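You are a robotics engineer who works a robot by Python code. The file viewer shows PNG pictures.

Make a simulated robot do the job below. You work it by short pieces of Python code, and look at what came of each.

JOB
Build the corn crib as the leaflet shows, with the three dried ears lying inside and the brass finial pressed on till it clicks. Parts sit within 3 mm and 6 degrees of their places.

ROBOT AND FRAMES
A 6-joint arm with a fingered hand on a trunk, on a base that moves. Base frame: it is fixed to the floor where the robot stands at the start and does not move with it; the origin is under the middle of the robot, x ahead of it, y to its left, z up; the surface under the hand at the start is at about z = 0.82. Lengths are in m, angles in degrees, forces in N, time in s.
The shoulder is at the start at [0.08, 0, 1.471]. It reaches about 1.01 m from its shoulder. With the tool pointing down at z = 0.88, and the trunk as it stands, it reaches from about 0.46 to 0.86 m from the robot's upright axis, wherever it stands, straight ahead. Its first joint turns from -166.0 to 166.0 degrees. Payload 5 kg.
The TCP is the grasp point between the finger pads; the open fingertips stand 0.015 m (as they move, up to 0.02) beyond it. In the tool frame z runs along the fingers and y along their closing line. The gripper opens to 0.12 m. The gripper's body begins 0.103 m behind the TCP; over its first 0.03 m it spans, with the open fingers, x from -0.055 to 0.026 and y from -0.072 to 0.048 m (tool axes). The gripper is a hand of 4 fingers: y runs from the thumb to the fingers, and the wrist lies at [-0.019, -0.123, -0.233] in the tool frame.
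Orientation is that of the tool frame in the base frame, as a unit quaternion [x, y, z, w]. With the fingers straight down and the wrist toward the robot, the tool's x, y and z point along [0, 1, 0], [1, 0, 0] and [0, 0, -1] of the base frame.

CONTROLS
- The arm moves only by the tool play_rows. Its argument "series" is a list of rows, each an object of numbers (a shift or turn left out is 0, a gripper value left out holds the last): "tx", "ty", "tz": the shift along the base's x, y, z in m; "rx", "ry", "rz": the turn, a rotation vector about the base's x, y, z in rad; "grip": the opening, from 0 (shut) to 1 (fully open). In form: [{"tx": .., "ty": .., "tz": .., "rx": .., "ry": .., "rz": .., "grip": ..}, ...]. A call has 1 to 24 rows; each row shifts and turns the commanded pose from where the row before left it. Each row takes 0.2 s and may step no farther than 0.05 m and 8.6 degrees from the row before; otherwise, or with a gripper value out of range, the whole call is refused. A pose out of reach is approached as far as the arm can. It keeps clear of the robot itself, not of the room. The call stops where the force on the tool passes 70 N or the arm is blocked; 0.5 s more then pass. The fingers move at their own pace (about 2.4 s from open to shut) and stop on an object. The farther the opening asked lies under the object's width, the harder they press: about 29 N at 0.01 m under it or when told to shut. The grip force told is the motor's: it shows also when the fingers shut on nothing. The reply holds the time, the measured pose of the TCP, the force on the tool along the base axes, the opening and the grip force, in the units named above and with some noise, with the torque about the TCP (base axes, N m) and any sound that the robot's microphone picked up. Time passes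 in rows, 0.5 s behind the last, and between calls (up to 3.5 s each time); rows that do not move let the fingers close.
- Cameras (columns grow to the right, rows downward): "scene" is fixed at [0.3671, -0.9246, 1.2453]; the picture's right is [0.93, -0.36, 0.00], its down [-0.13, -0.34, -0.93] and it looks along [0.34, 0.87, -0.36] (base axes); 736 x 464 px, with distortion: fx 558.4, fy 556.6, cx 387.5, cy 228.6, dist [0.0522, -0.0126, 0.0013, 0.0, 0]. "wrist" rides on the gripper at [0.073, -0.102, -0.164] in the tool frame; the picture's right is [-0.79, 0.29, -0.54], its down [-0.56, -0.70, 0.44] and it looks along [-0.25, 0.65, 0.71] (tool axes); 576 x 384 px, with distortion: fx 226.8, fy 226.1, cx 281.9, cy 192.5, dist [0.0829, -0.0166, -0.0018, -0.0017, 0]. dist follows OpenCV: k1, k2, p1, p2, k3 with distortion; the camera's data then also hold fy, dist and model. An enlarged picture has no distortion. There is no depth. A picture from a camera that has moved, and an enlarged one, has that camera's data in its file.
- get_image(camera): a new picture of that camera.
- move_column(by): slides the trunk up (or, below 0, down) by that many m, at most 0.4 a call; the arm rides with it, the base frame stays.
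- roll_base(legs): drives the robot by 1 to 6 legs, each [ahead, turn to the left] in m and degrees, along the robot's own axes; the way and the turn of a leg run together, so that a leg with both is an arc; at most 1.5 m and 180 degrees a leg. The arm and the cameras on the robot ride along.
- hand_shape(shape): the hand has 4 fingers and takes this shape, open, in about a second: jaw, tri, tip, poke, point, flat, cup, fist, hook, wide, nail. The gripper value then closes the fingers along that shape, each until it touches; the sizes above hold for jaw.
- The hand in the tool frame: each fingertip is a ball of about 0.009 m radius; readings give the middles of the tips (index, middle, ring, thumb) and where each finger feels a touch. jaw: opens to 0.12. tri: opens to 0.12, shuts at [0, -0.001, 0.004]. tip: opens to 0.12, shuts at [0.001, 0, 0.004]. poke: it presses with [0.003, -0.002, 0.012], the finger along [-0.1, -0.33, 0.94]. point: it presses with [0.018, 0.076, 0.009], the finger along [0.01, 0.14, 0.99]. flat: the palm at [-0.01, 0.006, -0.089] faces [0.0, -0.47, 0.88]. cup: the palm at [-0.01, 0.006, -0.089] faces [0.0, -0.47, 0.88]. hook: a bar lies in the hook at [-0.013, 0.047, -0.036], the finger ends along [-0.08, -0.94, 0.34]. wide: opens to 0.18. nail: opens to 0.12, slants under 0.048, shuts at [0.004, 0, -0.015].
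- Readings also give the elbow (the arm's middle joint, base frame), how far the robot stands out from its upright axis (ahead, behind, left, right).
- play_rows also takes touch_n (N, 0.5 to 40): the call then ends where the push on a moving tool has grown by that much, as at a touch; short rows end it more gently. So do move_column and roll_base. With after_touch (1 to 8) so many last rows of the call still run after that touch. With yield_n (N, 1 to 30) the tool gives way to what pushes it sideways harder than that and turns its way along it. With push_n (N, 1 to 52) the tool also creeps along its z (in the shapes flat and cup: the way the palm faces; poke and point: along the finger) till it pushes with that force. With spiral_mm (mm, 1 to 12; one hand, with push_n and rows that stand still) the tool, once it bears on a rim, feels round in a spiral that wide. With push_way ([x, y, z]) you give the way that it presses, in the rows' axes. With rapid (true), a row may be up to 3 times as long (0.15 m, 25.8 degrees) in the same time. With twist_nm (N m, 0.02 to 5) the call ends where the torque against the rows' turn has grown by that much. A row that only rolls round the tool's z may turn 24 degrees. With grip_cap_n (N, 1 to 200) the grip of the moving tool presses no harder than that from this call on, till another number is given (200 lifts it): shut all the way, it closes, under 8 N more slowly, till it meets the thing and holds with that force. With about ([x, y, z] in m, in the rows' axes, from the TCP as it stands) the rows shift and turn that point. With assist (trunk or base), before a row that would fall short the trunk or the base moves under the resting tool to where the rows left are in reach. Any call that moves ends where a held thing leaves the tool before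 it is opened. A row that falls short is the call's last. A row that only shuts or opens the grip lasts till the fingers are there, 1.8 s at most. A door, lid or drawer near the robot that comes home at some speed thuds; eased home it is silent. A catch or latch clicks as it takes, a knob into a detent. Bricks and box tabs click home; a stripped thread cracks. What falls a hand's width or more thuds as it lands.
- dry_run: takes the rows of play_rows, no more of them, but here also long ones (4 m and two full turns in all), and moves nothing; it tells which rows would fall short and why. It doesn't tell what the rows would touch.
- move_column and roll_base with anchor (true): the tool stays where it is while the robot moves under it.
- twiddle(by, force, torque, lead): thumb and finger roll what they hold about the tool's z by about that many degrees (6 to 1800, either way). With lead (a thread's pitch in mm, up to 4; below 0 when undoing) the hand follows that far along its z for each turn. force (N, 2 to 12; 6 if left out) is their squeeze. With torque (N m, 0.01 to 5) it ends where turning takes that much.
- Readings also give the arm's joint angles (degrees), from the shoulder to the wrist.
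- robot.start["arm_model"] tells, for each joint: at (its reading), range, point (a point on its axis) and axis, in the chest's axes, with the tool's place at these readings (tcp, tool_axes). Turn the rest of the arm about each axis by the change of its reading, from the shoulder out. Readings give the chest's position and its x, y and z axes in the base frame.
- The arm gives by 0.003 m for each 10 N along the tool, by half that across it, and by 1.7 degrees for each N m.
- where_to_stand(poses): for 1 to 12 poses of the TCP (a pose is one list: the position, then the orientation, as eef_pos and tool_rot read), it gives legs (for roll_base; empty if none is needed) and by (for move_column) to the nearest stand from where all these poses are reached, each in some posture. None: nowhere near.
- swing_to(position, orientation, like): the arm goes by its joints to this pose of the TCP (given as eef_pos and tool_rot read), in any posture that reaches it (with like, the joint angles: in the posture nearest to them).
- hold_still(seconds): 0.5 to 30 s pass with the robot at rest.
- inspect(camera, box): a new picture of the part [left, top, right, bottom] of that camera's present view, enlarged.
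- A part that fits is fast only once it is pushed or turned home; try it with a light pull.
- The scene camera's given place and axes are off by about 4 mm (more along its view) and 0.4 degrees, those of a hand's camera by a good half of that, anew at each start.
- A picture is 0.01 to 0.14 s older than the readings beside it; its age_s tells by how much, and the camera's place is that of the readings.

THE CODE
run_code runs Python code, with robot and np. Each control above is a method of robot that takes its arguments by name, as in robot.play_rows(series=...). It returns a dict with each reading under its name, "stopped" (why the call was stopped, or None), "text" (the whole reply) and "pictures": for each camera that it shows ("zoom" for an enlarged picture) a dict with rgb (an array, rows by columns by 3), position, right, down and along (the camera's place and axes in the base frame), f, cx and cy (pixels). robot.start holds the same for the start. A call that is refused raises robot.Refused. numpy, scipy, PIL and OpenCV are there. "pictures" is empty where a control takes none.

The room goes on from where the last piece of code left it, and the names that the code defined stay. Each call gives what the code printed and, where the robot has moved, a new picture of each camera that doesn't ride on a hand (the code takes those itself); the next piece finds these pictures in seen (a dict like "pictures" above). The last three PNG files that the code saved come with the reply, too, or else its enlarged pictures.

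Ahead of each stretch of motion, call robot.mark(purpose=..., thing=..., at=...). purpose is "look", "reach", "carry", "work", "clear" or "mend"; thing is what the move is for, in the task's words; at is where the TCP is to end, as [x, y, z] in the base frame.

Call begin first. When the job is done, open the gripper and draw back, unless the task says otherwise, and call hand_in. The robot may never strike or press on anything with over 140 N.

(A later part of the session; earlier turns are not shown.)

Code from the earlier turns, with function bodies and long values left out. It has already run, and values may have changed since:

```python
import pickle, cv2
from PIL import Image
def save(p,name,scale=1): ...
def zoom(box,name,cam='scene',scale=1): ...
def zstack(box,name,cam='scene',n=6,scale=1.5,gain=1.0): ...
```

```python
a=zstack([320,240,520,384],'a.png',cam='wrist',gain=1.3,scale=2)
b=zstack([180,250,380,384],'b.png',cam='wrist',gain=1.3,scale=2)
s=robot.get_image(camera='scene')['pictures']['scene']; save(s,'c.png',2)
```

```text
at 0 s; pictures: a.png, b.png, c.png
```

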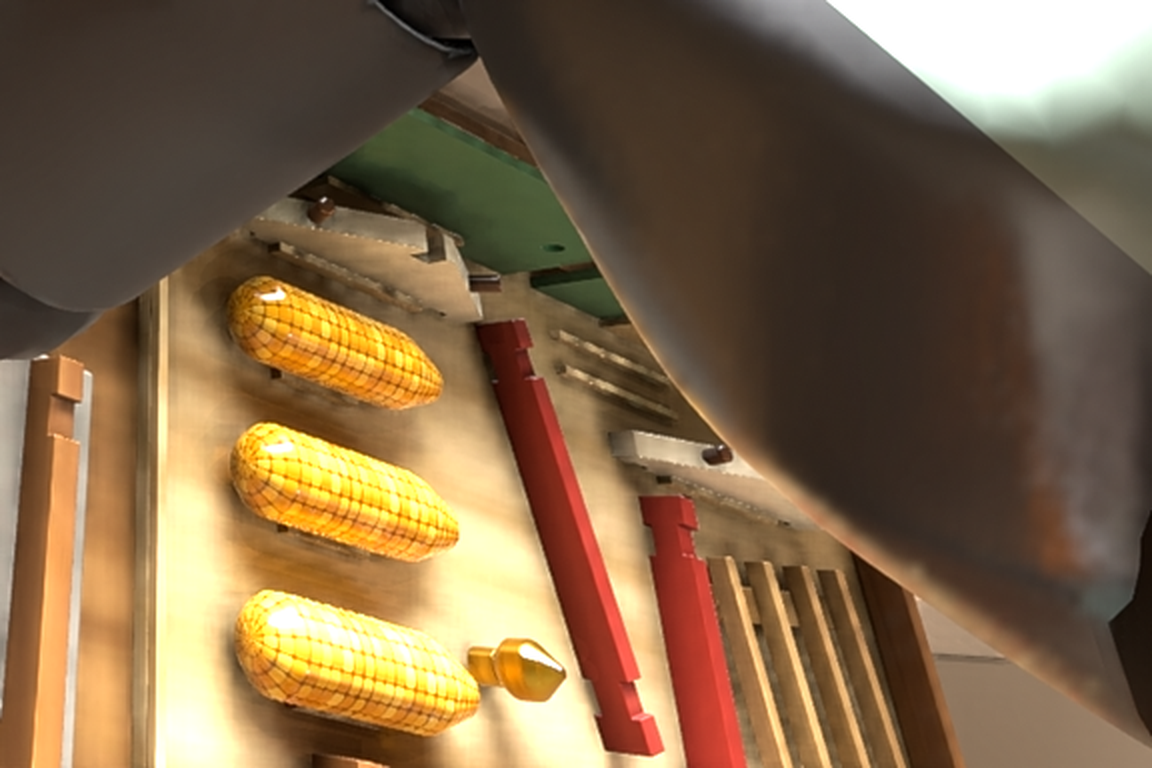

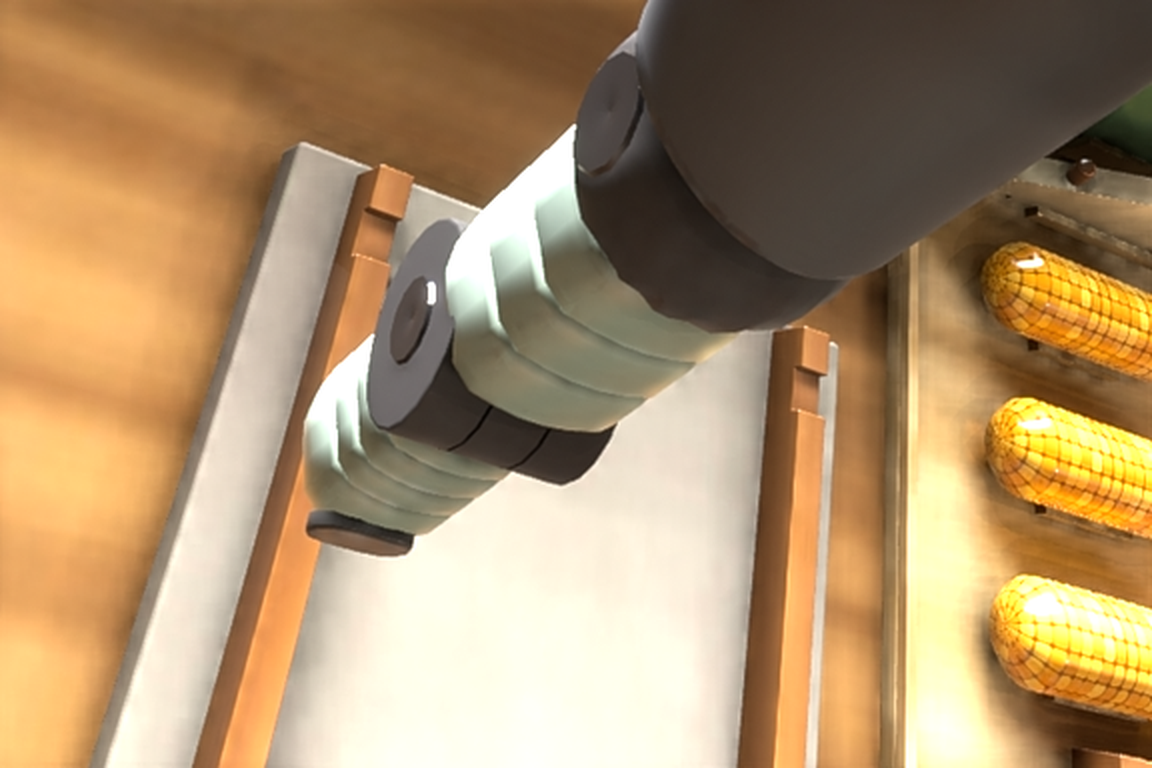

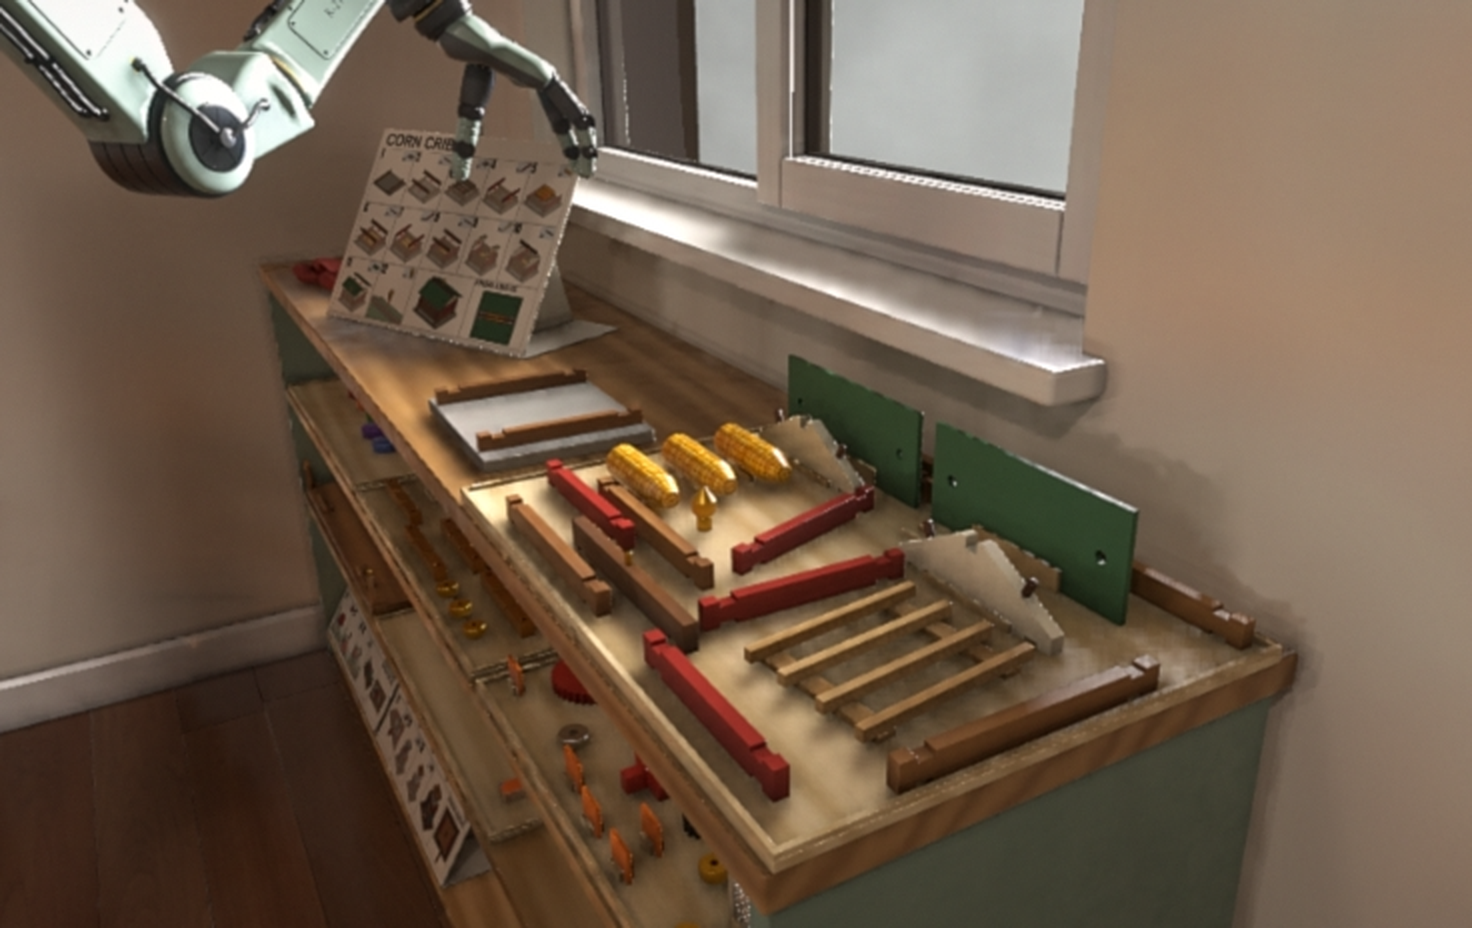

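```python
from scipy.spatial.transform import Rotation as Rot
from scipy.optimize import least_squares
np.set_printoptions(precision=4,suppress=True,linewidth=160)
PICS={}
def Z(key,box,cam='scene',n=5,gain=1.2,scale=2,name=None):
    p=zstack(box,name or key+'.png',cam=cam,n=n,scale=scale,gain=gain); p['scale']=scale; PICS[key]=p; return p
def ray(p,uv):
    s=p.get('scale',1)
    u=(uv[0]+0.5)/s-0.5; v=(uv[1]+0.5)/s-0.5
    fx=p['f']; fy=p.get('fy',fx)
    if 'dist' in p:
        K=np.array([[fx,0,p['cx']],[0,fy,p['cy']],[0,0,1]])
        x,y=cv2.undistortPoints(np.array([[[u,v]]],float),K,np.array(p['dist']))[0,0]
    else: x=(u-p['cx'])/fx; y=(v-p['cy'])/fy
    d=x*np.array(p['right'])+y*np.array(p['down'])+np.array(p['along'])
    return np.array(p['position']),d/np.linalg.norm(d)
def onz(p,uv,z):
    o,d=ray(p,uv); return o+d*(z-o[2])/d[2]
def onplane(p,uv,P0,n):
    o,d=ray(p,uv); n=np.array(n,float); return o+d*((np.array(P0)-o)@n)/(d@n)
def proj(p,P):
    P=np.atleast_2d(P)-p['position']
    x=P@p['right']/(P@p['along']); y=P@p['down']/(P@p['along'])
    if 'dist' in p:
        k1,k2,p1,p2,k3=p['dist']; r2=x*x+y*y; f=1+k1*r2+k2*r2*r2
        x,y=x*f+2*p1*x*y+p2*(r2+2*x*x), y*f+p1*(r2+2*y*y)+2*p2*x*y
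    s=p.get('scale',1)
    return np.c_[(x*p['f']+p['cx']+0.5)*s-0.5,(y*p.get('fy',p['f'])+p['cy']+0.5)*s-0.5]
def tri(*obs):
    A=np.zeros((3,3)); b=np.zeros(3); R=[]
    for p,uv in obs:
        o,d=ray(p,uv); M=np.eye(3)-np.outer(d,d); A+=M; b+=M@o; R.append((o,M))
    X=np.linalg.solve(A,b); return X,[round(float(np.linalg.norm(M@(X-o)))*1000,1) for o,M in R]
sb=Z('sb',[205,170,345,250]); s1=Z('s1',[225,195,455,340]); s2=Z('s2',[370,170,660,360],gain=1.2); s3=Z('s3',[300,280,600,450],gain=1.3)
w1=Z('w1',[320,240,520,384],cam='wrist',gain=1.3); w2=Z('w2',[180,250,380,384],cam='wrist',gain=1.3)
print('plate far right corner',tri((sb,(1282,511)),(w2,(838,345))))
print('near sill log top corner (x+,y-)',tri((sb,(1222,398)),(w2,(829,334))))
print('near sill log top corner (x+,y+)',tri((sb,(1198,382)),(w2,(802,326))))
print('far sill log top corner (x+,y-)',tri((sb,(925,186)),(w2,(413,177))))
print('far sill log top corner (x+,y+)',tri((sb,(909,175)),(w2,(381,165))))
print('finial tip',tri((s1,(808,308)),(w1,(566,674))))
print('red log corner',tri((s1,(932,516)),(w1,(664,751))))
for k,uv in dict(tabA=(415,820)).items(): print(k,onz(s3,uv,0.82))
import os
for f in ['sb','s1','s2','s3','w1','w2']: os.remove(f+'.png')
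```

```text
plate far right corner (array([0.6491, 0.1698, 0.8411]), [1.6, 1.6])
near sill log top corner (x+,y-) (array([0.6428, 0.1896, 0.8597]), [1.5, 1.5])
near sill log top corner (x+,y+) (array([0.6407, 0.2015, 0.8596]), [1.7, 1.7])
far sill log top corner (x+,y-) (array([0.6182, 0.3568, 0.8609]), [1.1, 1.1])
far sill log top corner (x+,y+) (array([0.6168, 0.3678, 0.8606]), [1.1, 1.1])
finial tip (array([ 0.628 , -0.0697,  0.8711]), [2.1, 2.1])
red log corner (array([ 0.6289, -0.1658,  0.8514]), [2.9, 2.9])
tabA [ 0.5358 -0.477   0.82  ]
at 0 s; pictures: 116_zoom.png, 117_zoom.png, 118_zoom.png
```

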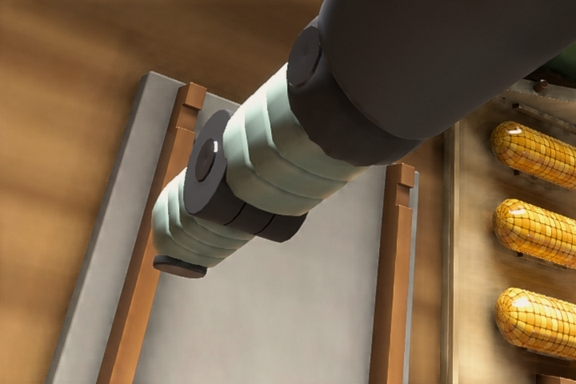

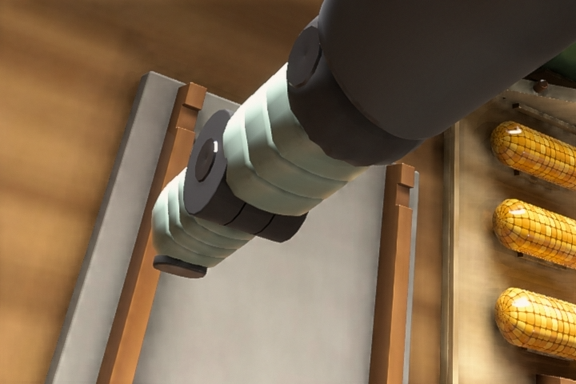

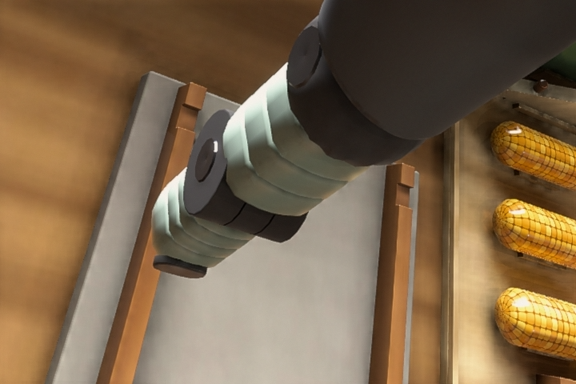

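```python
def pr(lbl,p,pts,z):
    P=np.array([onz(p,uv,z) for uv in pts]); print(lbl,z,[tuple(np.round(q[:2],4).tolist()) for q in P]); return P
def height(p,top,bot,zb):
    B=onz(p,bot,zb); o,d=ray(p,top); t=((B-o)[:2]@d[:2])/(d[:2]@d[:2]); return round(o[2]+t*d[2]-zb,4)
print('plate thick',height(sb,(381,677),(386,745),0.824),height(sb,(1282,511),(1283,572),0.824))
print('sill h',height(sb,(360,548),(368,632),0.84),height(sb,(1222,398),(1224,475),0.84),height(sb,(138,306),(146,385),0.84))
print('log h',height(s1,(932,516),(932,590),0.827),height(s1,(808,684),(812,768),0.827),height(s3,(430,566),(431,641),0.827),height(s3,(735,543),(733,622),0.827))
print('ridge h',height(s1,(746,748),(750,840),0.827))
print('roof h',height(s2,(990,418),(958,692),0.827),height(s2,(475,182),(465,408),0.827))
P=pr('plate',sb,[(97,353),(381,677),(1282,511),(925,250)],0.84); print(np.linalg.norm(np.diff(P,axis=0),axis=1))
P=pr('sill near',sb,[(344,530),(360,548),(1222,398),(1198,382)],0.86); print(np.linalg.norm(np.diff(P,axis=0),axis=1))
P=pr('sill near notch',sb,[(427,538),(497,524),(1095,420),(1158,409)],0.86); print(np.linalg.norm(np.diff(P,axis=0),axis=1))
P=pr('sill far',sb,[(126,293),(138,306),(925,186),(909,175)],0.86); print(np.linalg.norm(np.diff(P,axis=0),axis=1))
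zt=0.852
for lbl,p,pts in [('B1',s1,[(181,338),(221,330),(515,632),(469,643)]),('R1',s1,[(310,228),(347,221),(590,430),(552,439)]),('B2',s1,[(471,281),(508,274),(842,553),(803,564)]),
 ('R2',s1,[(897,501),(932,516),(1351,310),(1323,298)]),('R3',s1,[(791,665),(808,684),(1446,516),(1421,501)]),('R4',s3,[(107,226),(143,217),(468,552),(430,566)]),('B3',s3,[(705,523),(735,543),(1374,297),(1343,278)])]:
    P=pr(lbl,p,pts,zt); print('   ',np.linalg.norm(np.diff(np.r_[P,P[:1]],axis=0),axis=1),'c',P.mean(0))
P=pr('ridge',s1,[(390,409),(430,400),(790,737),(746,748)],0.857); print('   ',np.linalg.norm(np.diff(np.r_[P,P[:1]],axis=0),axis=1),'c',P.mean(0))
pr('roof bottoms',s2,[(958,692),(969,686),(505,434),(465,408),(474,405)],0.827)
pr('B4 bottom',s2,[(1244,749),(1270,738),(985,613)],0.827)
pr('table corner',s2,[(1377,760)],0.823)
pr('tray corners',s2,[(1338,738)],0.833);pr('tray corners',s3,[(428,768)],0.833);pr('tray corners',s1,[(40,310)],0.833)
pr('gable bottom',s2,[(792,764),(818,755)],0.827)
```

```text
plate thick 0.0138 0.0133
sill h 0.0172 0.0167 0.0178
log h 0.021 0.0221 0.0211 0.0223
ridge h 0.0235
roof h 0.0922 0.0914
plate 0.84 [(0.4369, 0.3671), (0.469, 0.1461), (0.6518, 0.1746), (0.6222, 0.377)]
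[0.2233 0.185  0.2045]
sill near 0.86 [(0.4677, 0.1745), (0.4692, 0.1631), (0.6444, 0.1907), (0.6425, 0.2024)]
[0.0114 0.1774 0.0119]
sill near notch 0.86 [(0.4818, 0.1642), (0.4954, 0.1674), (0.617, 0.1865), (0.6305, 0.1886)]
[0.014  0.1231 0.0137]
sill far 0.86 [(0.443, 0.3437), (0.4445, 0.3334), (0.62, 0.3613), (0.6185, 0.3712)]
[0.0105 0.1777 0.0101]
B1 0.852 [(0.4728, 0.0186), (0.4842, 0.0204), (0.5198, -0.1876), (0.5085, -0.1891)]
    [0.0116 0.211  0.0114 0.2108] c [ 0.4963 -0.0844  0.852 ]
R1 0.852 [(0.522, 0.0905), (0.5336, 0.0923), (0.5647, -0.0831), (0.5539, -0.0851)]
    [0.0117 0.1781 0.0109 0.1784] c [0.5436 0.0036 0.852 ]
B2 0.852 [(0.5583, 0.031), (0.5696, 0.0325), (0.6044, -0.176), (0.5937, -0.1783)]
    [0.0114 0.2114 0.011  0.2123] c [ 0.5815 -0.0727  0.852 ]
R2 0.852 [(0.6266, -0.1532), (0.632, -0.1645), (0.7888, -0.0814), (0.7852, -0.0703)]
    [0.0126 0.1775 0.0116 0.1789] c [ 0.7082 -0.1173  0.852 ]
R3 0.852 [(0.5755, -0.2264), (0.5764, -0.2365), (0.7526, -0.211), (0.7507, -0.201)]
    [0.0101 0.178  0.0102 0.177 ] c [ 0.6638 -0.2187  0.852 ]
R4 0.852 [(0.5258, -0.2596), (0.5365, -0.2584), (0.5654, -0.4335), (0.5554, -0.4352)]
    [0.0108 0.1775 0.0102 0.178 ] c [ 0.5458 -0.3467  0.852 ]
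B3 0.852 [(0.6213, -0.4433), (0.6244, -0.4526), (0.8331, -0.4182), (0.8316, -0.4072)]
    [0.0099 0.2115 0.0111 0.2133] c [ 0.7276 -0.4303  0.852 ]
ridge 0.857 [(0.516, -0.0618), (0.5271, -0.0598), (0.5628, -0.2667), (0.5524, -0.2678)]
    [0.0113 0.2099 0.0105 0.2093] c [ 0.5396 -0.164   0.857 ]
roof bottoms 0.827 [(0.8696, -0.3335), (0.8751, -0.3317), (0.8321, -0.1127), (0.8295, -0.0858), (0.834, -0.0845)]
B4 bottom 0.827 [(0.9276, -0.392), (0.9394, -0.3898), (0.91, -0.2941)]
table corner 0.823 [(0.9654, -0.4061)]
tray corners 0.833 [(0.9499, -0.4046)]
tray corners 0.833 [(0.5389, -0.4768)]
tray corners 0.833 [(0.4416, 0.1011)]
gable bottom 0.827 [(0.7977, -0.351), (0.8078, -0.3495)]
at 0 s; pictures: none, as the robot has not moved
```

```python
s4=Z('s4',[440,120,600,260],gain=1.1)
w3=Z('w3',[130,20,400,260],cam='wrist',gain=1.2)
s5=Z('s5',[160,0,330,110],gain=1.3)
```

```text
at 0 s; pictures: s4.png, w3.png, s5.png
```

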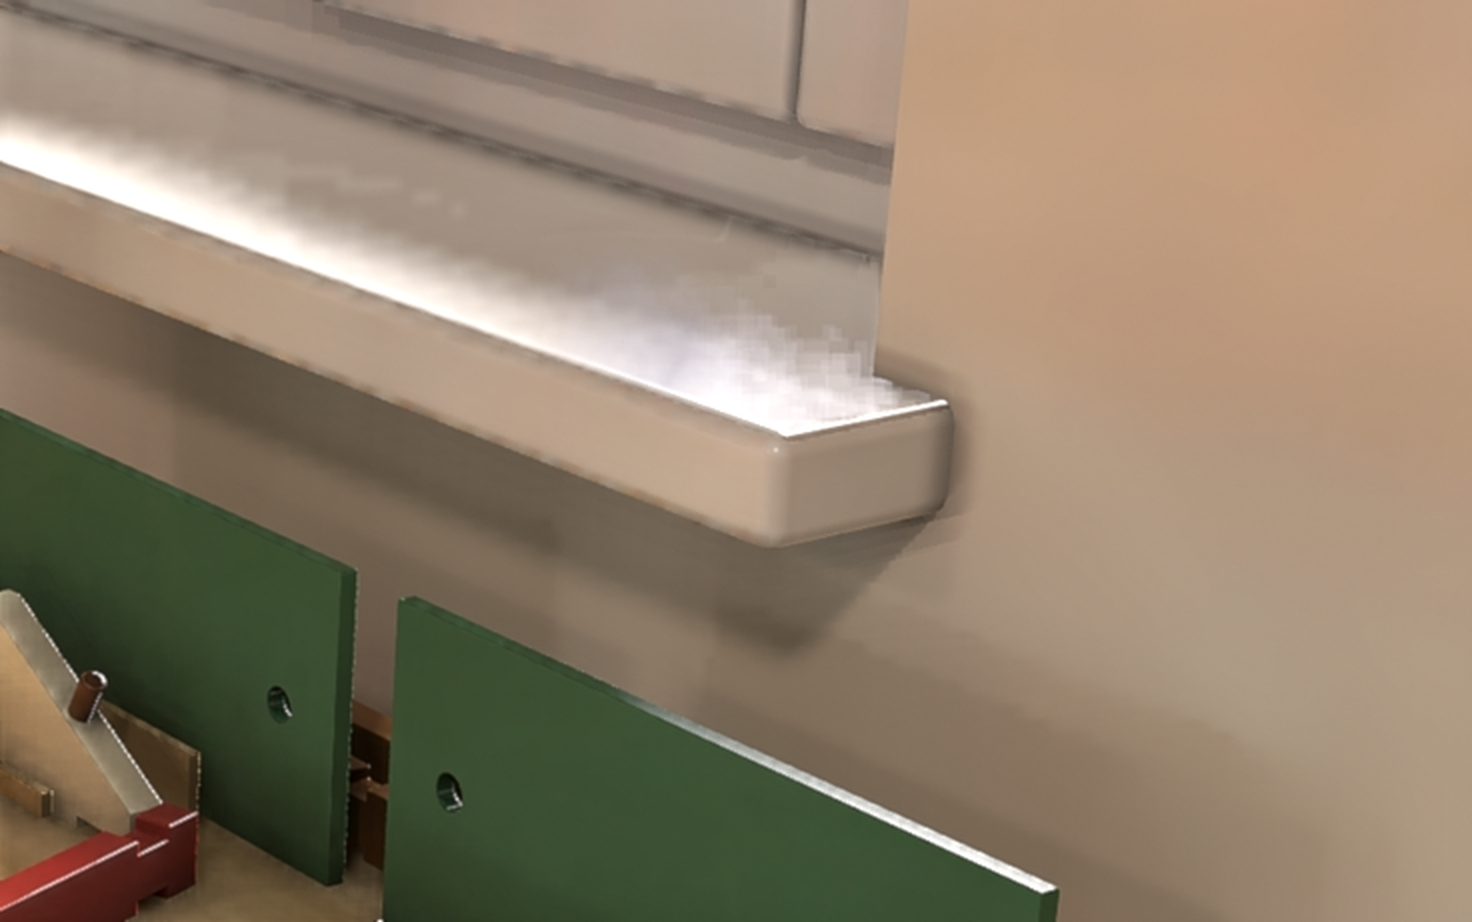

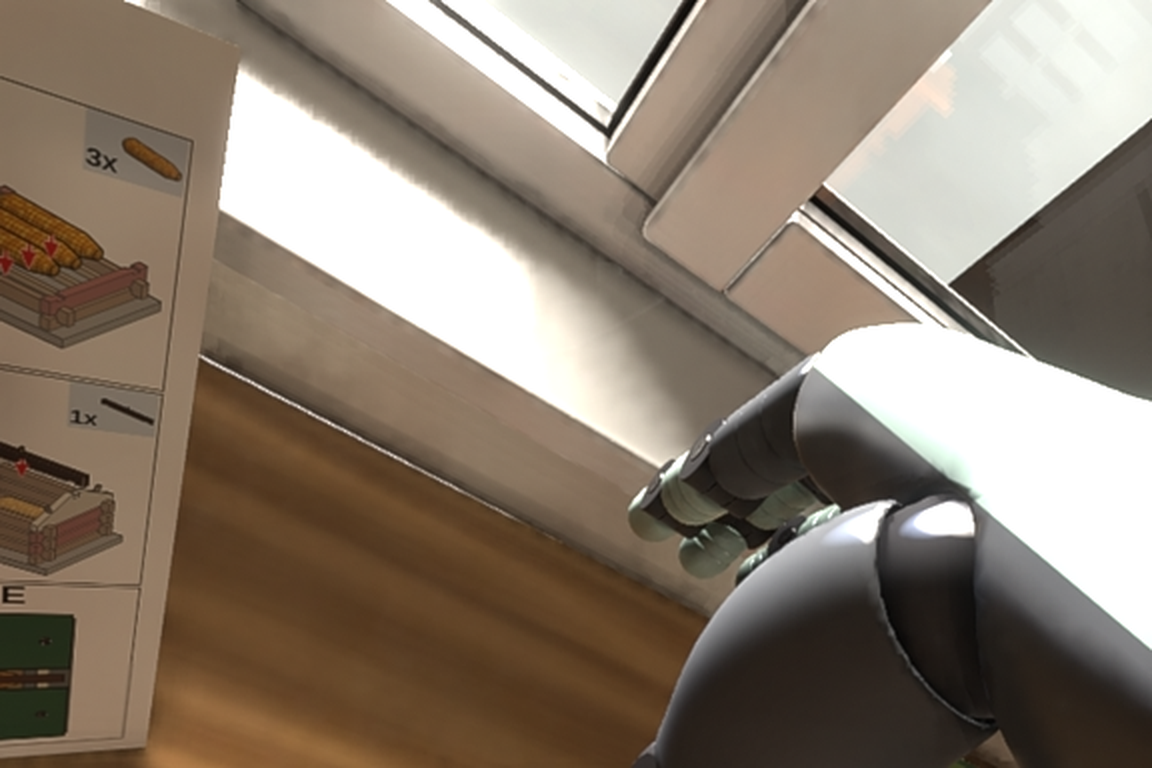

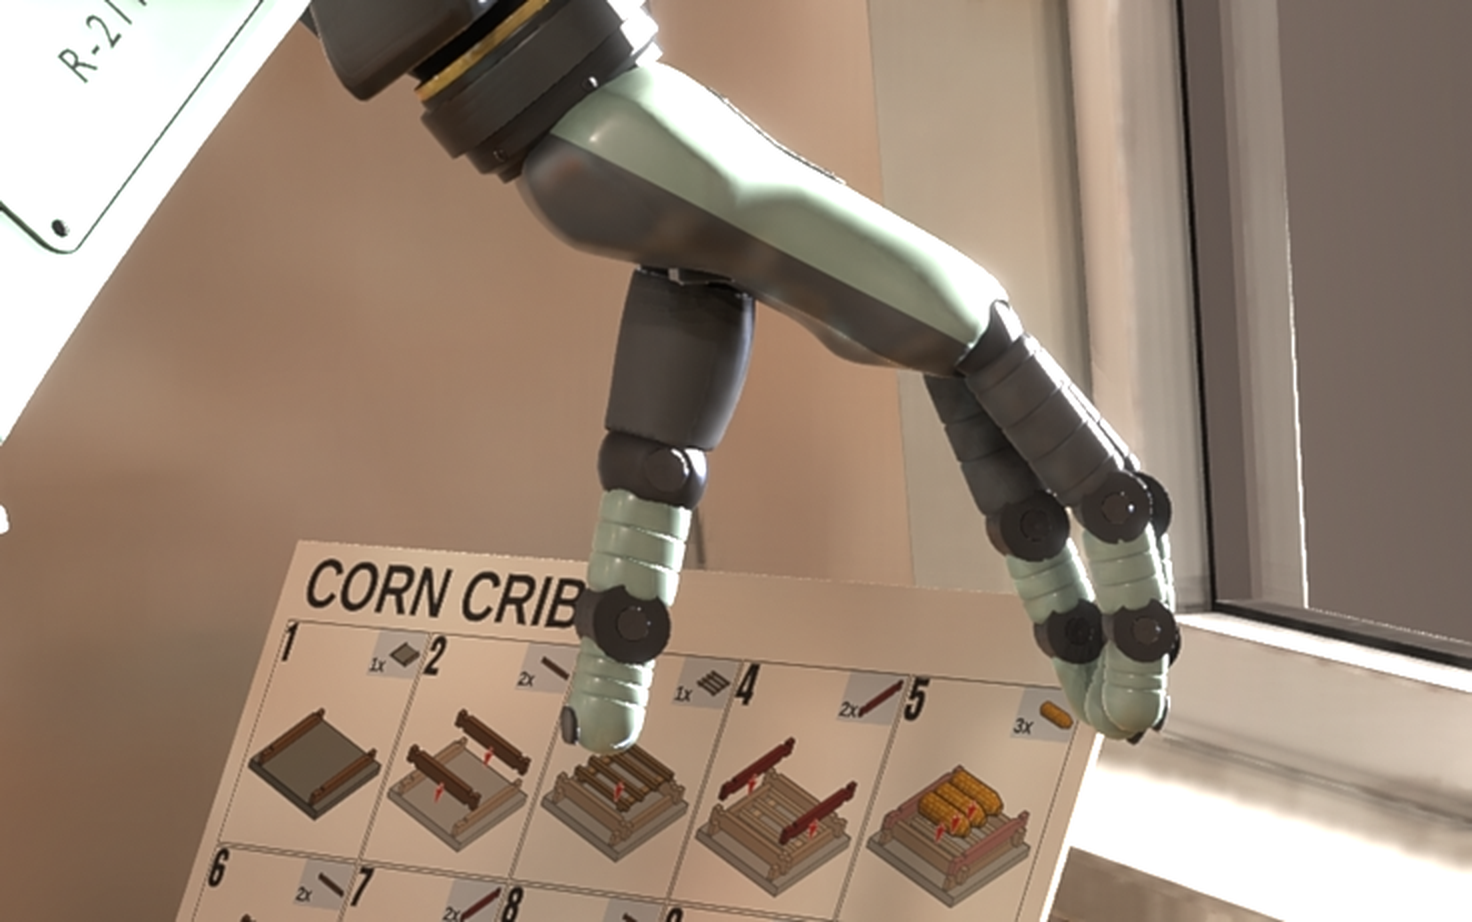

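```python
TH=np.radians(9.5)
U=np.array([np.cos(TH),np.sin(TH),0]); V=np.array([-np.sin(TH),np.cos(TH),0]); ZZ=np.array([0,0,1.])
RT=np.c_[U,V,ZZ]
def T(P): return np.array(P)@RT
def W(p): return np.array(p)@RT.T
def planeof(p,a,b):
    o,d1=ray(p,a); _,d2=ray(p,b); n=np.cross(d1,d2); return o,n/np.linalg.norm(n)
o,n=planeof(w3,(222,210),(655,467))
for uv in [(0,163),(400,303),(785,437)]: print('sill top edge',T(onplane(s4,uv,o,n)))
o,n=planeof(w3,(200,356),(700,612))
print('table back edge on z=.823',T(onz(w3,(200,356),0.823)),T(onz(w3,(700,612),0.823)))
S=T(onplane(s4,(785,437),*planeof(w3,(222,210),(655,467))))
print('sill back corner',T(onz(s4,(947,402),S[2])),'reveal',T(onz(s4,(873,376),S[2])))
print('sill bottom',T(onplane(s4,(775,546),W(S),U)))
print('table corner',T(onz(s2,(1377,760),0.823)))
s6=Z('s6',[430,205,510,265],gain=2); s7=Z('s7',[540,260,660,350],gain=1.6)
zt=0.849;zb=0.827
print('B5 top', [T(onz(s6,uv,zt)) for uv in [(638,479),(633,537),(680,525)]], 'bottom',[T(onz(s6,uv,zb)) for uv in [(624,702),(670,725)]])
print('B6 top', [T(onz(s6,uv,zt)) for uv in [(599,326),(690,371),(597,377),(687,422)]])
print('B4 top', [T(onz(s7,uv,zt)) for uv in [(402,241),(406,202),(966,528),(1017,508)]],'bottom',[T(onz(s7,uv,zb)) for uv in [(942,666),(997,645),(386,373)]])
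print('board near', [T(onz(s2,uv,zb)) for uv in [(958,692),(969,686),(503,434)]],[T(onz(s2,uv,zb+0.092)) for uv in [(990,418),(1002,413),(515,200),(525,197)]])
print('board far', [T(onz(s2,uv,zb)) for uv in [(465,408),(474,405)]],[T(onz(s2,uv,zb+0.092)) for uv in [(475,182),(486,178),(158,37),(166,34)]])
print('tray',T(onz(s7,(1148,640),0.834)),T(onz(s7,(1115,624),0.834)),T(onz(s7,(1010,570),0.834)))
os.remove('s6.png');os.remove('s7.png'); Image.new('RGB',(8,8)).save('x.png')
```

```text
sill top edge [ 0.8168 -0.0235  0.9929]
sill top edge [ 0.8111 -0.2297  0.9958]
sill top edge [ 0.8067 -0.3779  0.9981]
table back edge on z=.823 [0.8816 0.5233 0.823 ] [0.8808 0.1294 0.823 ]
sill back corner [ 0.8604 -0.3763  0.9981] reveal [ 0.8616 -0.3508  0.9981]
sill bottom [ 0.8067 -0.378   0.9715]
table corner [ 0.8851 -0.5599  0.823 ]
B5 top [array([ 0.8331, -0.1999,  0.849 ]), array([ 0.821 , -0.2147,  0.849 ]), array([ 0.8283, -0.2145,  0.849 ])] bottom [array([ 0.8211, -0.2144,  0.827 ]), array([ 0.8216, -0.2229,  0.827 ])]
B6 top [array([ 0.8615, -0.1551,  0.849 ]), array([ 0.8617, -0.1739,  0.849 ]), array([ 0.8501, -0.1695,  0.849 ]), array([ 0.8503, -0.1878,  0.849 ])]
B4 top [array([ 0.8494, -0.4378,  0.849 ]), array([ 0.8602, -0.4286,  0.849 ]), array([ 0.8495, -0.54  ,  0.849 ]), array([ 0.8604, -0.5399,  0.849 ])] bottom [array([ 0.8495, -0.54  ,  0.827 ]), array([ 0.861 , -0.5402,  0.827 ]), array([ 0.8485, -0.4388,  0.827 ])]
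board near [array([ 0.8027, -0.4725,  0.827 ]), array([ 0.8084, -0.4716,  0.827 ]), array([ 0.8015, -0.2481,  0.827 ])] [array([ 0.8025, -0.4716,  0.919 ]), array([ 0.8084, -0.4709,  0.919 ]), array([ 0.8027, -0.246 ,  0.919 ]), array([ 0.8079, -0.2453,  0.919 ])]
board far [array([ 0.8039, -0.2215,  0.827 ]), array([ 0.8086, -0.221 ,  0.827 ])] [array([ 0.8025, -0.2226,  0.919 ]), array([ 0.8088, -0.2211,  0.919 ]), array([0.8023, 0.0033, 0.919 ]), array([0.8078, 0.0055, 0.919 ])]
tray [ 0.8692 -0.5572  0.834 ] [ 0.869  -0.5521  0.834 ] [ 0.8691 -0.5348  0.834 ]
at 0 s; pictures: x.png
```

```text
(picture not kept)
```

```python
AM=robot.start['arm_model']
q0=np.radians(AM['at']); AP=np.array(AM['point']); AA=np.array(AM['axis']); QR=np.array(AM['range'])
print(np.array(AM['tool_axes']))
R0=np.array(AM['tool_axes']).T; p0=np.array(AM['tcp'])
def rv(a,t): 
    n=np.linalg.norm(a); return Rot.from_rotvec(np.array(a)/n*t).as_matrix() if n>0 else np.eye(3)
def fk_chain(q):
    R=np.eye(3); t=np.zeros(3); pts=[]
    for i in range(7):
        pts.append(R@AP[i]+t)
        Ri=rv(AA[i],q[i]-q0[i]); t=t+R@(AP[i]-Ri@AP[i]); R=R@Ri
    return R@p0+t,R@R0,np.array(pts)
WR=R0.T@(AP[5]-p0); print('wrist in tool',WR)
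SH=AP[1]; L1=np.linalg.norm(AP[3]-AP[1]); L2=np.linalg.norm(AP[5]-AP[3]); print(L1,L2)
def wrap(a): return (a+np.pi)%(2*np.pi)-np.pi
def _ang(v): return np.arctan2(np.hypot(v[0],v[1]),-v[2])
a1_0=_ang(AP[3]-AP[1]); a2_0=_ang(AP[5]-AP[3]); az0=np.arctan2(*(AP[5]-AP[1])[[1,0]])
def sub1(k,a,b):
    a=a-k*(k@a); b=b-k*(k@b); return np.arctan2(k@np.cross(a,b),a@b)
def ik(P,R,chest=(0,0,1.471),head=0.):
    Rc=rv([0,0,1],np.radians(head)); P=Rc.T@(np.array(P)-chest); R=Rc.T@R
    w=P+R@WR-SH; d=np.linalg.norm(w)
    if d>L1+L2-1e-4: return []
    az=np.arctan2(w[1],w[0]); a=_ang(w)
    a1=a-np.arccos((L1*L1+d*d-L2*L2)/(2*L1*d)); a2=a+np.arccos((L2*L2+d*d-L1*L1)/(2*L2*d))
    q=q0.copy(); q[0]=q0[0]-(az-az0); q[1]=q0[1]+(a1-a1_0); q[3]=q0[3]+(a2-a1)-(a2_0-a1_0)
    Ra=rv(AA[0],q[0]-q0[0])@rv(AA[1],q[1]-q0[1])@rv(AA[3],q[3]-q0[3])
    M=Ra.T@R@R0.T
    k5,k6,k7=[AA[i]/np.linalg.norm(AA[i]) for i in (4,5,6)]
    tgt=M@k7; c=np.clip(k5@tgt,-1,1); cur=sub1(k6,k5,k7); out=[]
    for s in (1,-1):
        t6=s*np.arccos(c)-cur; R6=rv(k6,t6); t5=sub1(k5,R6@k7,tgt); R7=R6.T@rv(k5,t5).T@M; t7=sub1(k7,k6,R7@k6)
        qq=q.copy(); qq[4]=wrap(q0[4]+t5); qq[5]=wrap(q0[5]+t6); qq[6]=wrap(q0[6]+t7); out.append(np.degrees(qq))
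    return sorted(out,key=lambda x:x[5])
def margin(q):
    i=[0,1,3,4,5,6]; return min(np.min(q[i]-QR[i,0]),np.min(QR[i,1]-q[i]))
def Rdown(yaw):  # tool y along base azimuth yaw (deg), z down
    y=np.array([np.cos(np.radians(yaw)),np.sin(np.radians(yaw)),0]); z=np.array([0,0,-1.]); return np.c_[np.cross(y,z),y,z]
print(ik(robot.start['eef_pos'],Rot.from_quat(robot.start['tool_rot']).as_matrix()))
for cz in (1.56,1.471,1.37):
  print('chest',cz)
  for nm,P in dict(crib=[0.545,0.267,0.86],cribhi=[0.545,0.267,1.02],B1=[0.496,-0.084,0.84],R3=[0.664,-0.219,0.84],B3=[0.728,-0.43,0.84]).items():
    for yaw in (-80.5,9.5,99.5):
        s=ik(P,Rdown(yaw),(0,0,cz)); print(' ',nm,yaw,np.round(s[0]) if s else None, round(margin(s[0])) if s else '')
```

```text
[[ 0.0012  1.      0.0014]
 [ 1.     -0.0012 -0.0008]
 [-0.0008  0.0014 -1.    ]]
wrist in tool [-0.0194 -0.1229 -0.2329]
0.40892187517911044 0.3420815984527668
[array([-47.8314,  32.6962,   0.    ,  92.9444, -26.8492, -97.9433,  37.5691]), array([ -47.8314,   32.6962,    0.    ,   92.9444,  153.1501,   97.9466, -142.426 ])]
chest 1.56
  crib -80.5 [-42.  37.   0.  32. -30. -90. 129.] 25
  crib 9.5 [-33.   6.   0.  80. -18. -52.  31.] 63
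  crib 99.5 [-16.  24.   0.  53.  38. -76. -92.] 39
  cribhi -80.5 [ -42.   29.    0.   72.  -35. -118.  110.] -3
  cribhi 9.5 [-33.   7.   0. 106. -14. -78.  22.] 37
  cribhi 99.5 [-16.  22.   0.  84.  37. -99. -75.] 16
  B1 -80.5 [ -5.   1.   0.  82. -37. -82.  91.] 33
  B1 9.5 [ 22.  -7.   0.  90.  23. -53. -41.] 57
  B1 99.5 [  24.   20.    0.   56.   30.  -98. -125.] 17
  R3 -80.5 [ 10.  33.   0.  34. -41. -60.  89.] 32
  R3 9.5 [ 29.  28.   0.  44.  32. -46. -56.] 42
  R3 99.5 None 
  B3 -80.5 None 
  B3 9.5 None 
  B3 99.5 None 
chest 1.471
  crib -80.5 [ -42.   30.    0.   60.  -32. -108.  118.] 7
  crib 9.5 [-33.   5.   0.  96. -15. -67.  26.] 48
  crib 99.5 [-16.  21.   0.  73.  37. -89. -82.] 26
  cribhi -80.5 [ -42.   32.    0.   83.  -41. -129.  100.] -14
  cribhi 9.5 [-33.  12.   0. 115. -14. -92.  19.] 23
  cribhi 99.5 [ -16.   26.    0.   94.   39. -109.  -66.] 6
  B1 -80.5 [ -5.  -0.   0.  98. -37. -94.  82.] 21
  B1 9.5 [ 22.  -8.   0. 106.  20. -67. -35.] 41
  B1 99.5 [  24.   17.    0.   76.   33. -112. -116.] 3
  R3 -80.5 [ 10.  26.   0.  62. -36. -76.  75.] 39
  R3 9.5 [ 29.  23.   0.  67.  25. -62. -45.] 53
  R3 99.5 None 
  B3 -80.5 None 
  B3 9.5 None 
  B3 99.5 None 
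chest 1.37
  crib -80.5 [ -42.   30.    0.   76.  -37. -122.  107.] -7
  crib 9.5 [-33.   8.   0. 109. -14. -83.  21.] 32
  crib 99.5 [ -16.   23.    0.   88.   38. -102.  -72.] 13
  cribhi -80.5 [ -42.   38.    0.   90.  -50. -138.   87.] -23
  cribhi 9.5 [ -33.   21.    0.  122.  -15. -108.   15.] 7
  cribhi 99.5 [ -16.   33.    0.  101.   43. -120.  -56.] -5
  B1 -80.5 [  -5.    2.    0.  113.  -39. -107.   71.] 8
  B1 9.5 [ 22.  -6.   0. 121.  19. -83. -29.] 26
  B1 99.5 [  24.   18.    0.   91.   38. -125. -105.] -10
  R3 -80.5 [ 10.  26.   0.  79. -34. -90.  65.] 25
  R3 9.5 [ 29.  23.   0.  84.  23. -77. -38.] 38
  R3 99.5 None 
  B3 -80.5 [ 27.  55.   0.  26. -34. -61.  65.] 24
  B3 9.5 None 
  B3 99.5 None
at 0 s; pictures: none, as the robot has not moved
```

```python
def onu(p,uv,u): return T(onplane(p,uv,W([u,0,0]),U))
def onv(p,uv,v): return T(onplane(p,uv,W([0,v,0]),V))
print('holes',[onu(s2,uv,0.8025) for uv in [(552,342),(909,525),(187,152),(427,275)]])
print('board corners',[onu(s2,uv,0.8025) for uv in [(515,200),(990,418),(958,692),(158,37),(475,182),(465,408)]])
g=T(onz(s2,(792,764),0.827)); print('gable2 near bottom',g,T(onz(s2,(818,755),0.827)))
print('gable2',[onu(s2,uv,g[0]) for uv in [(792,724),(632,501),(614,492),(613,517),(587,502),(588,472),(572,463),(426,495),(727,716),(755,733)]])
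print('pegs2',[onu(s2,uv,g[0]+0.0055) for uv in [(731,617),(748,588),(501,478),(495,440)]])
print('rail g2',T(onz(s2,(688,711),0.827)),T(onz(s2,(696,708),0.827)),onu(s2,(688,692),T(onz(s2,(688,711),0.827))[0]),onu(s2,(483,565),T(onz(s2,(688,711),0.827))[0]))
r_=T(onz(s2,(805,615),0.827));print('rail board',r_,T(onz(s2,(812,612),0.827)),onu(s2,(808,562),r_[0]),onu(s2,(602,449),r_[0]))
print('extra rails',[T(onz(s2,uv,0.835)) for uv in [(432,457),(472,447)]],[T(onz(w1,uv,0.835)) for uv in [(560,333),(560,368),(675,412)]])
r_=T(onz(s1,(1203,313),0.827)); print('rail g1',r_)
print('gable1',[onu(s1,uv,r_[0]+0.005) for uv in [(986,131),(1101,80),(1116,85),(1138,100),(1155,110),(1288,308)]])
print('floor',[T(onz(s3,uv,0.84)) for uv in [(354,263),(367,272),(778,107),(763,98),(626,452),(643,463),(1068,259),(1050,250)]])
print('floor bottom',[T(onz(s3,uv,0.827)) for uv in [(682,497),(727,477),(997,340),(1032,323)]])
print('finial',T(onz(s1,(811,443),0.827)),height(s1,(808,308),(811,443),0.827))
for k in [((707,347),(545,207)),((893,306),(722,175)),((1066,266),(890,142))]: print('ear',T(onz(s1,k[0],0.845)),T(onz(s1,k[1],0.845)))
for lbl,c in dict(B1=[0.4963,-0.0844],R1=[0.5436,0.0036],B2=[0.5815,-0.0727],R2=[0.7082,-0.1173],R3=[0.6638,-0.2187],R4=[0.5458,-0.3467],B3=[0.7276,-0.4303],ridge=[0.5396,-0.164]).items(): print(lbl,T(c+[0]))
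Z('g2',[445,255,545,335],gain=1.3); Z('g1',[375,195,445,255],gain=1.3)
```

```text
holes [array([ 0.8025, -0.2717,  0.8724]), array([ 0.8025, -0.4458,  0.8729]), array([ 0.8025, -0.0211,  0.8731]), array([ 0.8025, -0.196 ,  0.8734])]
board corners [array([ 0.8025, -0.2463,  0.9191]), array([ 0.8025, -0.4717,  0.919 ]), array([ 0.8025, -0.4726,  0.8271]), array([0.8025, 0.0036, 0.9189]), array([ 0.8025, -0.2226,  0.919 ]), array([ 0.8025, -0.2233,  0.828 ])]
gable2 near bottom [ 0.7289 -0.4778  0.827 ] [ 0.7391 -0.478   0.827 ]
gable2 [array([ 0.7289, -0.4763,  0.8396]), array([ 0.7289, -0.401 ,  0.8806]), array([ 0.7289, -0.3926,  0.8801]), array([ 0.7289, -0.3929,  0.8717]), array([ 0.7289, -0.3803,  0.8716]), array([ 0.7289, -0.3798,  0.8819]), array([ 0.7289, -0.372 ,  0.8819]), array([ 0.7289, -0.2972,  0.8397]), array([ 0.7289, -0.4498,  0.829 ]), array([ 0.7289, -0.4619,  0.8293])]
pegs2 [array([ 0.7344, -0.4422,  0.8577]), array([ 0.7344, -0.4481,  0.8701]), array([ 0.7344, -0.3304,  0.8584]), array([ 0.7344, -0.3262,  0.8707])]
rail g2 [ 0.7233 -0.439   0.827 ] [ 0.7266 -0.4388  0.827 ] [ 0.7233 -0.4383  0.8332] [ 0.7233 -0.3372  0.8318]
rail board [ 0.7975 -0.4115  0.827 ] [ 0.801  -0.4111  0.827 ] [ 0.7975 -0.4104  0.8458] [ 0.7975 -0.308   0.8454]
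extra rails [array([ 0.7557, -0.2649,  0.835 ]), array([ 0.7734, -0.2653,  0.835 ])] [array([ 0.7655, -0.268 ,  0.835 ]), array([ 0.7469, -0.2625,  0.835 ]), array([ 0.7489, -0.3646,  0.835 ])]
rail g1 [ 0.7597 -0.141   0.827 ]
gable1 [array([0.7647, 0.0003, 0.841 ]), array([ 0.7647, -0.0729,  0.8808]), array([ 0.7647, -0.0818,  0.8819]), array([ 0.7647, -0.0948,  0.8808]), array([ 0.7647, -0.1046,  0.8805]), array([ 0.7647, -0.1788,  0.8412])]
floor [array([ 0.5354, -0.3779,  0.84  ]), array([ 0.5361, -0.384 ,  0.84  ]), array([ 0.6958, -0.3634,  0.84  ]), array([ 0.6954, -0.3561,  0.84  ]), array([ 0.5499, -0.4925,  0.84  ]), array([ 0.5509, -0.4986,  0.84  ]), array([ 0.7104, -0.4789,  0.84  ]), array([ 0.7094, -0.4725,  0.84  ])]
floor bottom [array([ 0.562 , -0.5005,  0.827 ]), array([ 0.5768, -0.4994,  0.827 ]), array([ 0.6795, -0.4855,  0.827 ]), array([ 0.6938, -0.4839,  0.827 ])]
finial [ 0.6141 -0.164   0.827 ] 0.0409
ear [ 0.6009 -0.1259  0.845 ] [0.6052 0.0002 0.845 ]
ear [ 0.6609 -0.1262  0.845 ] [ 0.6655 -0.0022  0.845 ]
ear [ 0.7205 -0.1252  0.845 ] [ 0.7267 -0.0024  0.845 ]
B1 [ 0.4756 -0.1652  0.    ]
R1 [ 0.5367 -0.0862  0.    ]
B2 [ 0.5615 -0.1677  0.    ]
R2 [ 0.6791 -0.2326  0.    ]
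R3 [ 0.6186 -0.3253  0.    ]
R4 [ 0.4811 -0.432   0.    ]
B3 [ 0.6466 -0.5445  0.    ]
ridge [ 0.5051 -0.2508  0.    ]
at 0 s; pictures: g2.png, g1.png
```

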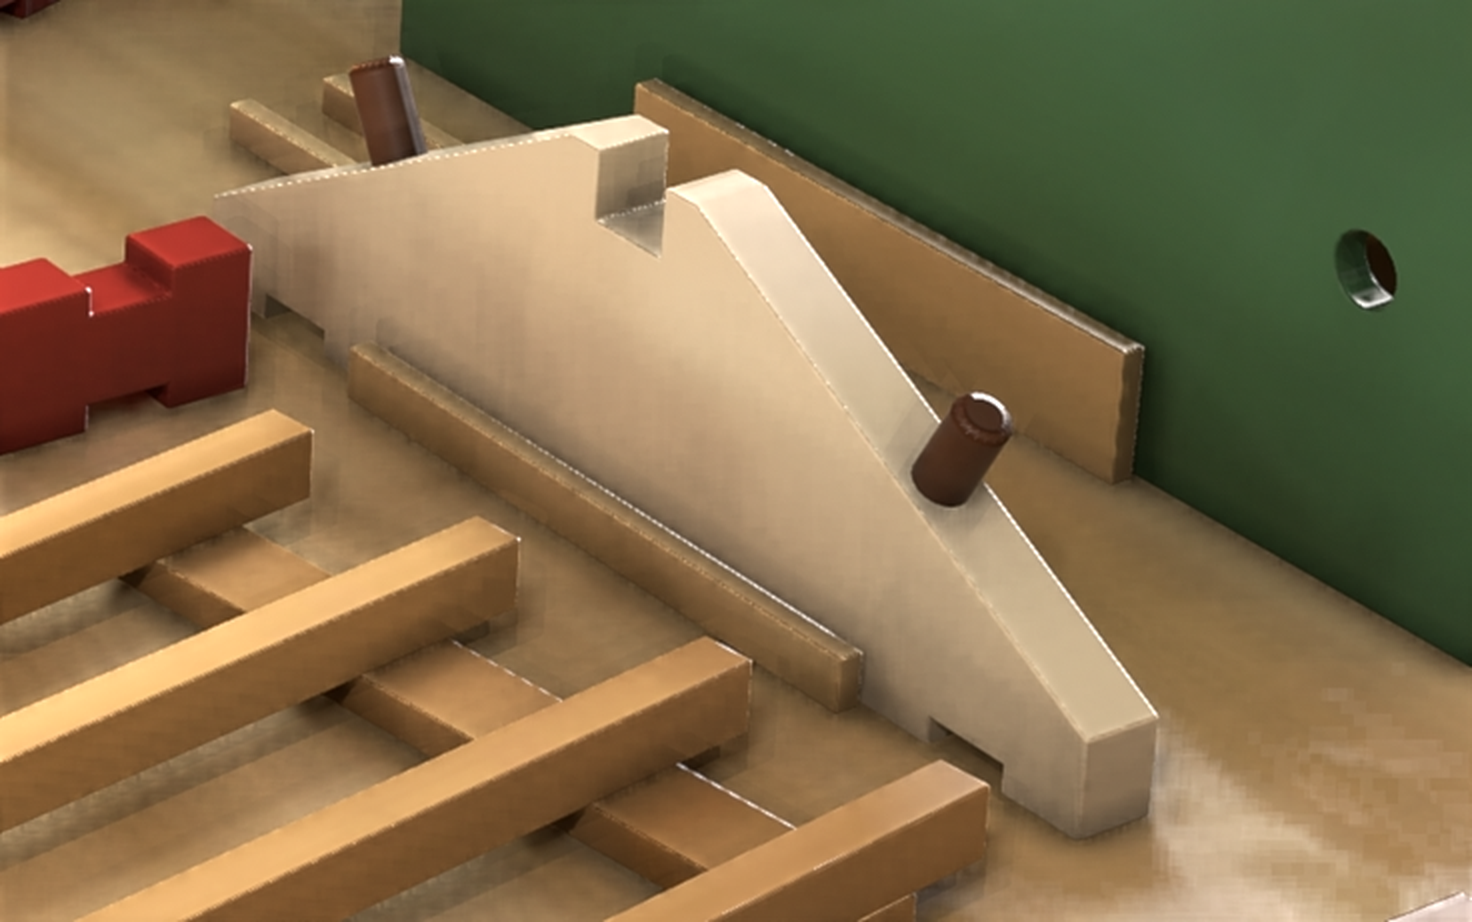

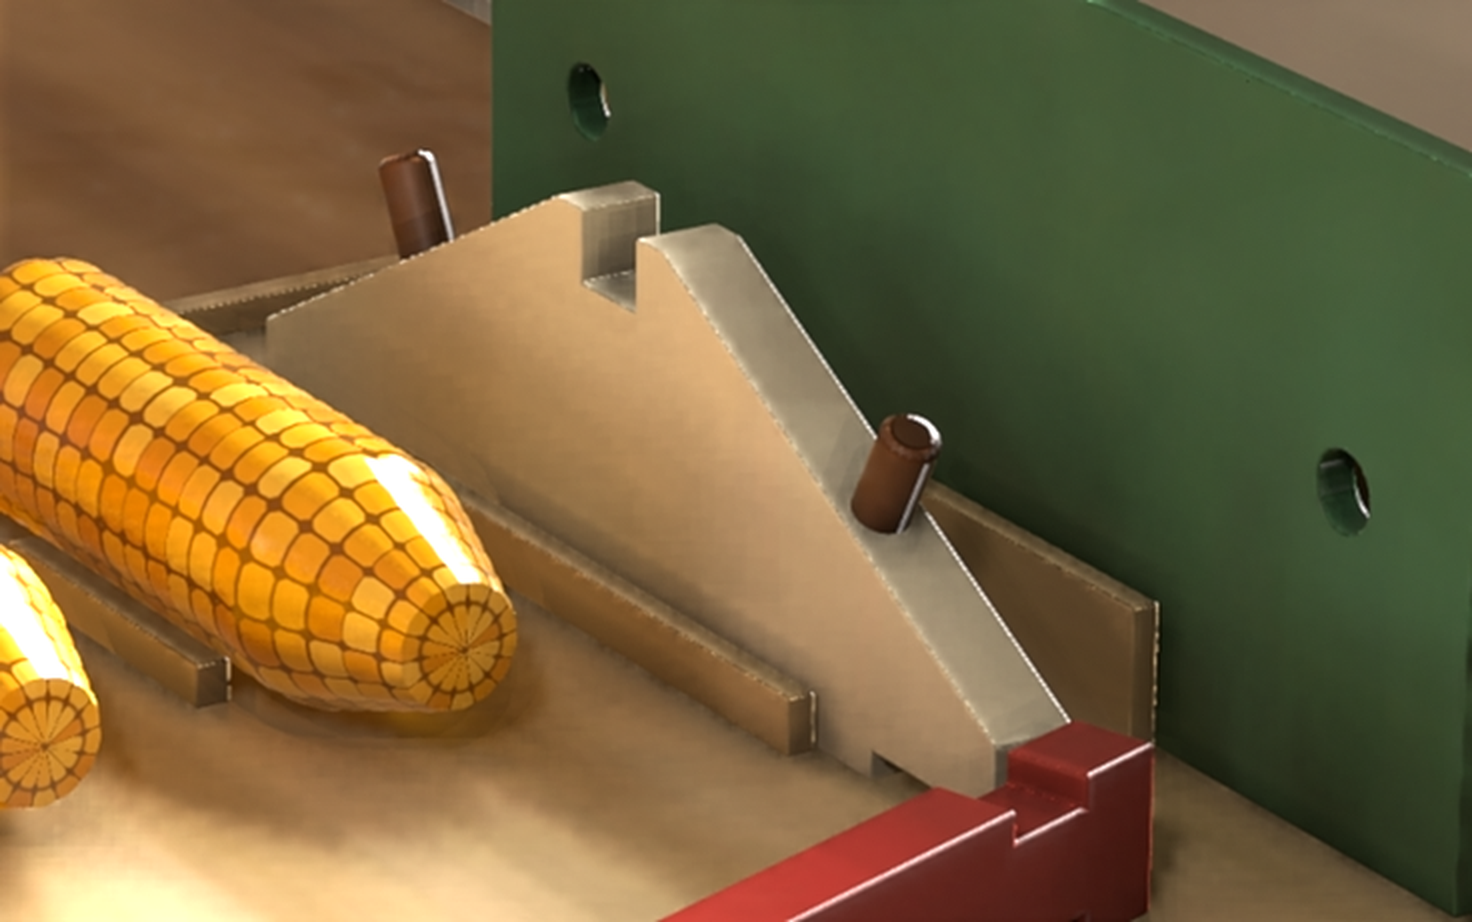

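```python
rs=[robot.get_image(camera='wrist') for i in range(6)]
print(rs[0].keys())
for r in rs: 
    p=r['pictures']['wrist']; print(p['position'],p['along'],p['right'],r.get('eef_pos'))
print(repr(rs[0]['pictures']['wrist']['position']), robot.start['eef_pos'], robot.start['tool_rot'], robot.start['fingertips'], robot.start['gripper_width'])
np.set_printoptions(precision=6); print(rs[0]['pictures']['wrist']['position'],rs[0]['pictures']['wrist']['along']); np.set_printoptions(precision=4)
print([m for m in dir(robot) if not m.startswith('_')])
import time
d=robot.dry_run(series=[dict(tx=-0.08,ty=-0.45,tz=-0.15)]); print(d['text'])
```

```text
dict_keys(['stopped', 'text', 'taken', 'pictures'])
[0.4724 0.5023 1.2478] [ 0.652  -0.2521 -0.715 ] [ 0.2876 -0.7904  0.5409] None
[0.4724 0.5023 1.2478] [ 0.652  -0.2521 -0.715 ] [ 0.2876 -0.7904  0.5409] None
[0.4724 0.5023 1.2478] [ 0.652  -0.2521 -0.715 ] [ 0.2876 -0.7904  0.5409] None
[0.4724 0.5023 1.2478] [ 0.652  -0.2521 -0.715 ] [ 0.2876 -0.7904  0.5409] None
[0.4724 0.5023 1.2478] [ 0.652  -0.2521 -0.715 ] [ 0.2876 -0.7904  0.5409] None
[0.4724 0.5023 1.2478] [ 0.652  -0.2521 -0.715 ] [ 0.2876 -0.7904  0.5409] None
array([0.4724, 0.5023, 1.2478]) [0.5729, 0.4275, 1.0831] [0.708, 0.706, 0.0, 0.0] [[0.0082, 0.0675, 0.0042], [-0.0143, 0.0686, 0.0056], [-0.0355, 0.0686, 0.0005], [0.0, -0.0697, 0.0021]] 0.1195
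[0.4724 0.5023 1.2478] [ 0.652  -0.2521 -0.715 ]
['Refused', 'start']
every row is in reach
fingertips at the last pose, as now bent (base frame): [[0.561, -0.015, 0.929], [0.562, -0.037, 0.928], [0.562, -0.059, 0.933], [0.424, -0.023, 0.931]]
at 0 s; pictures: scene
```

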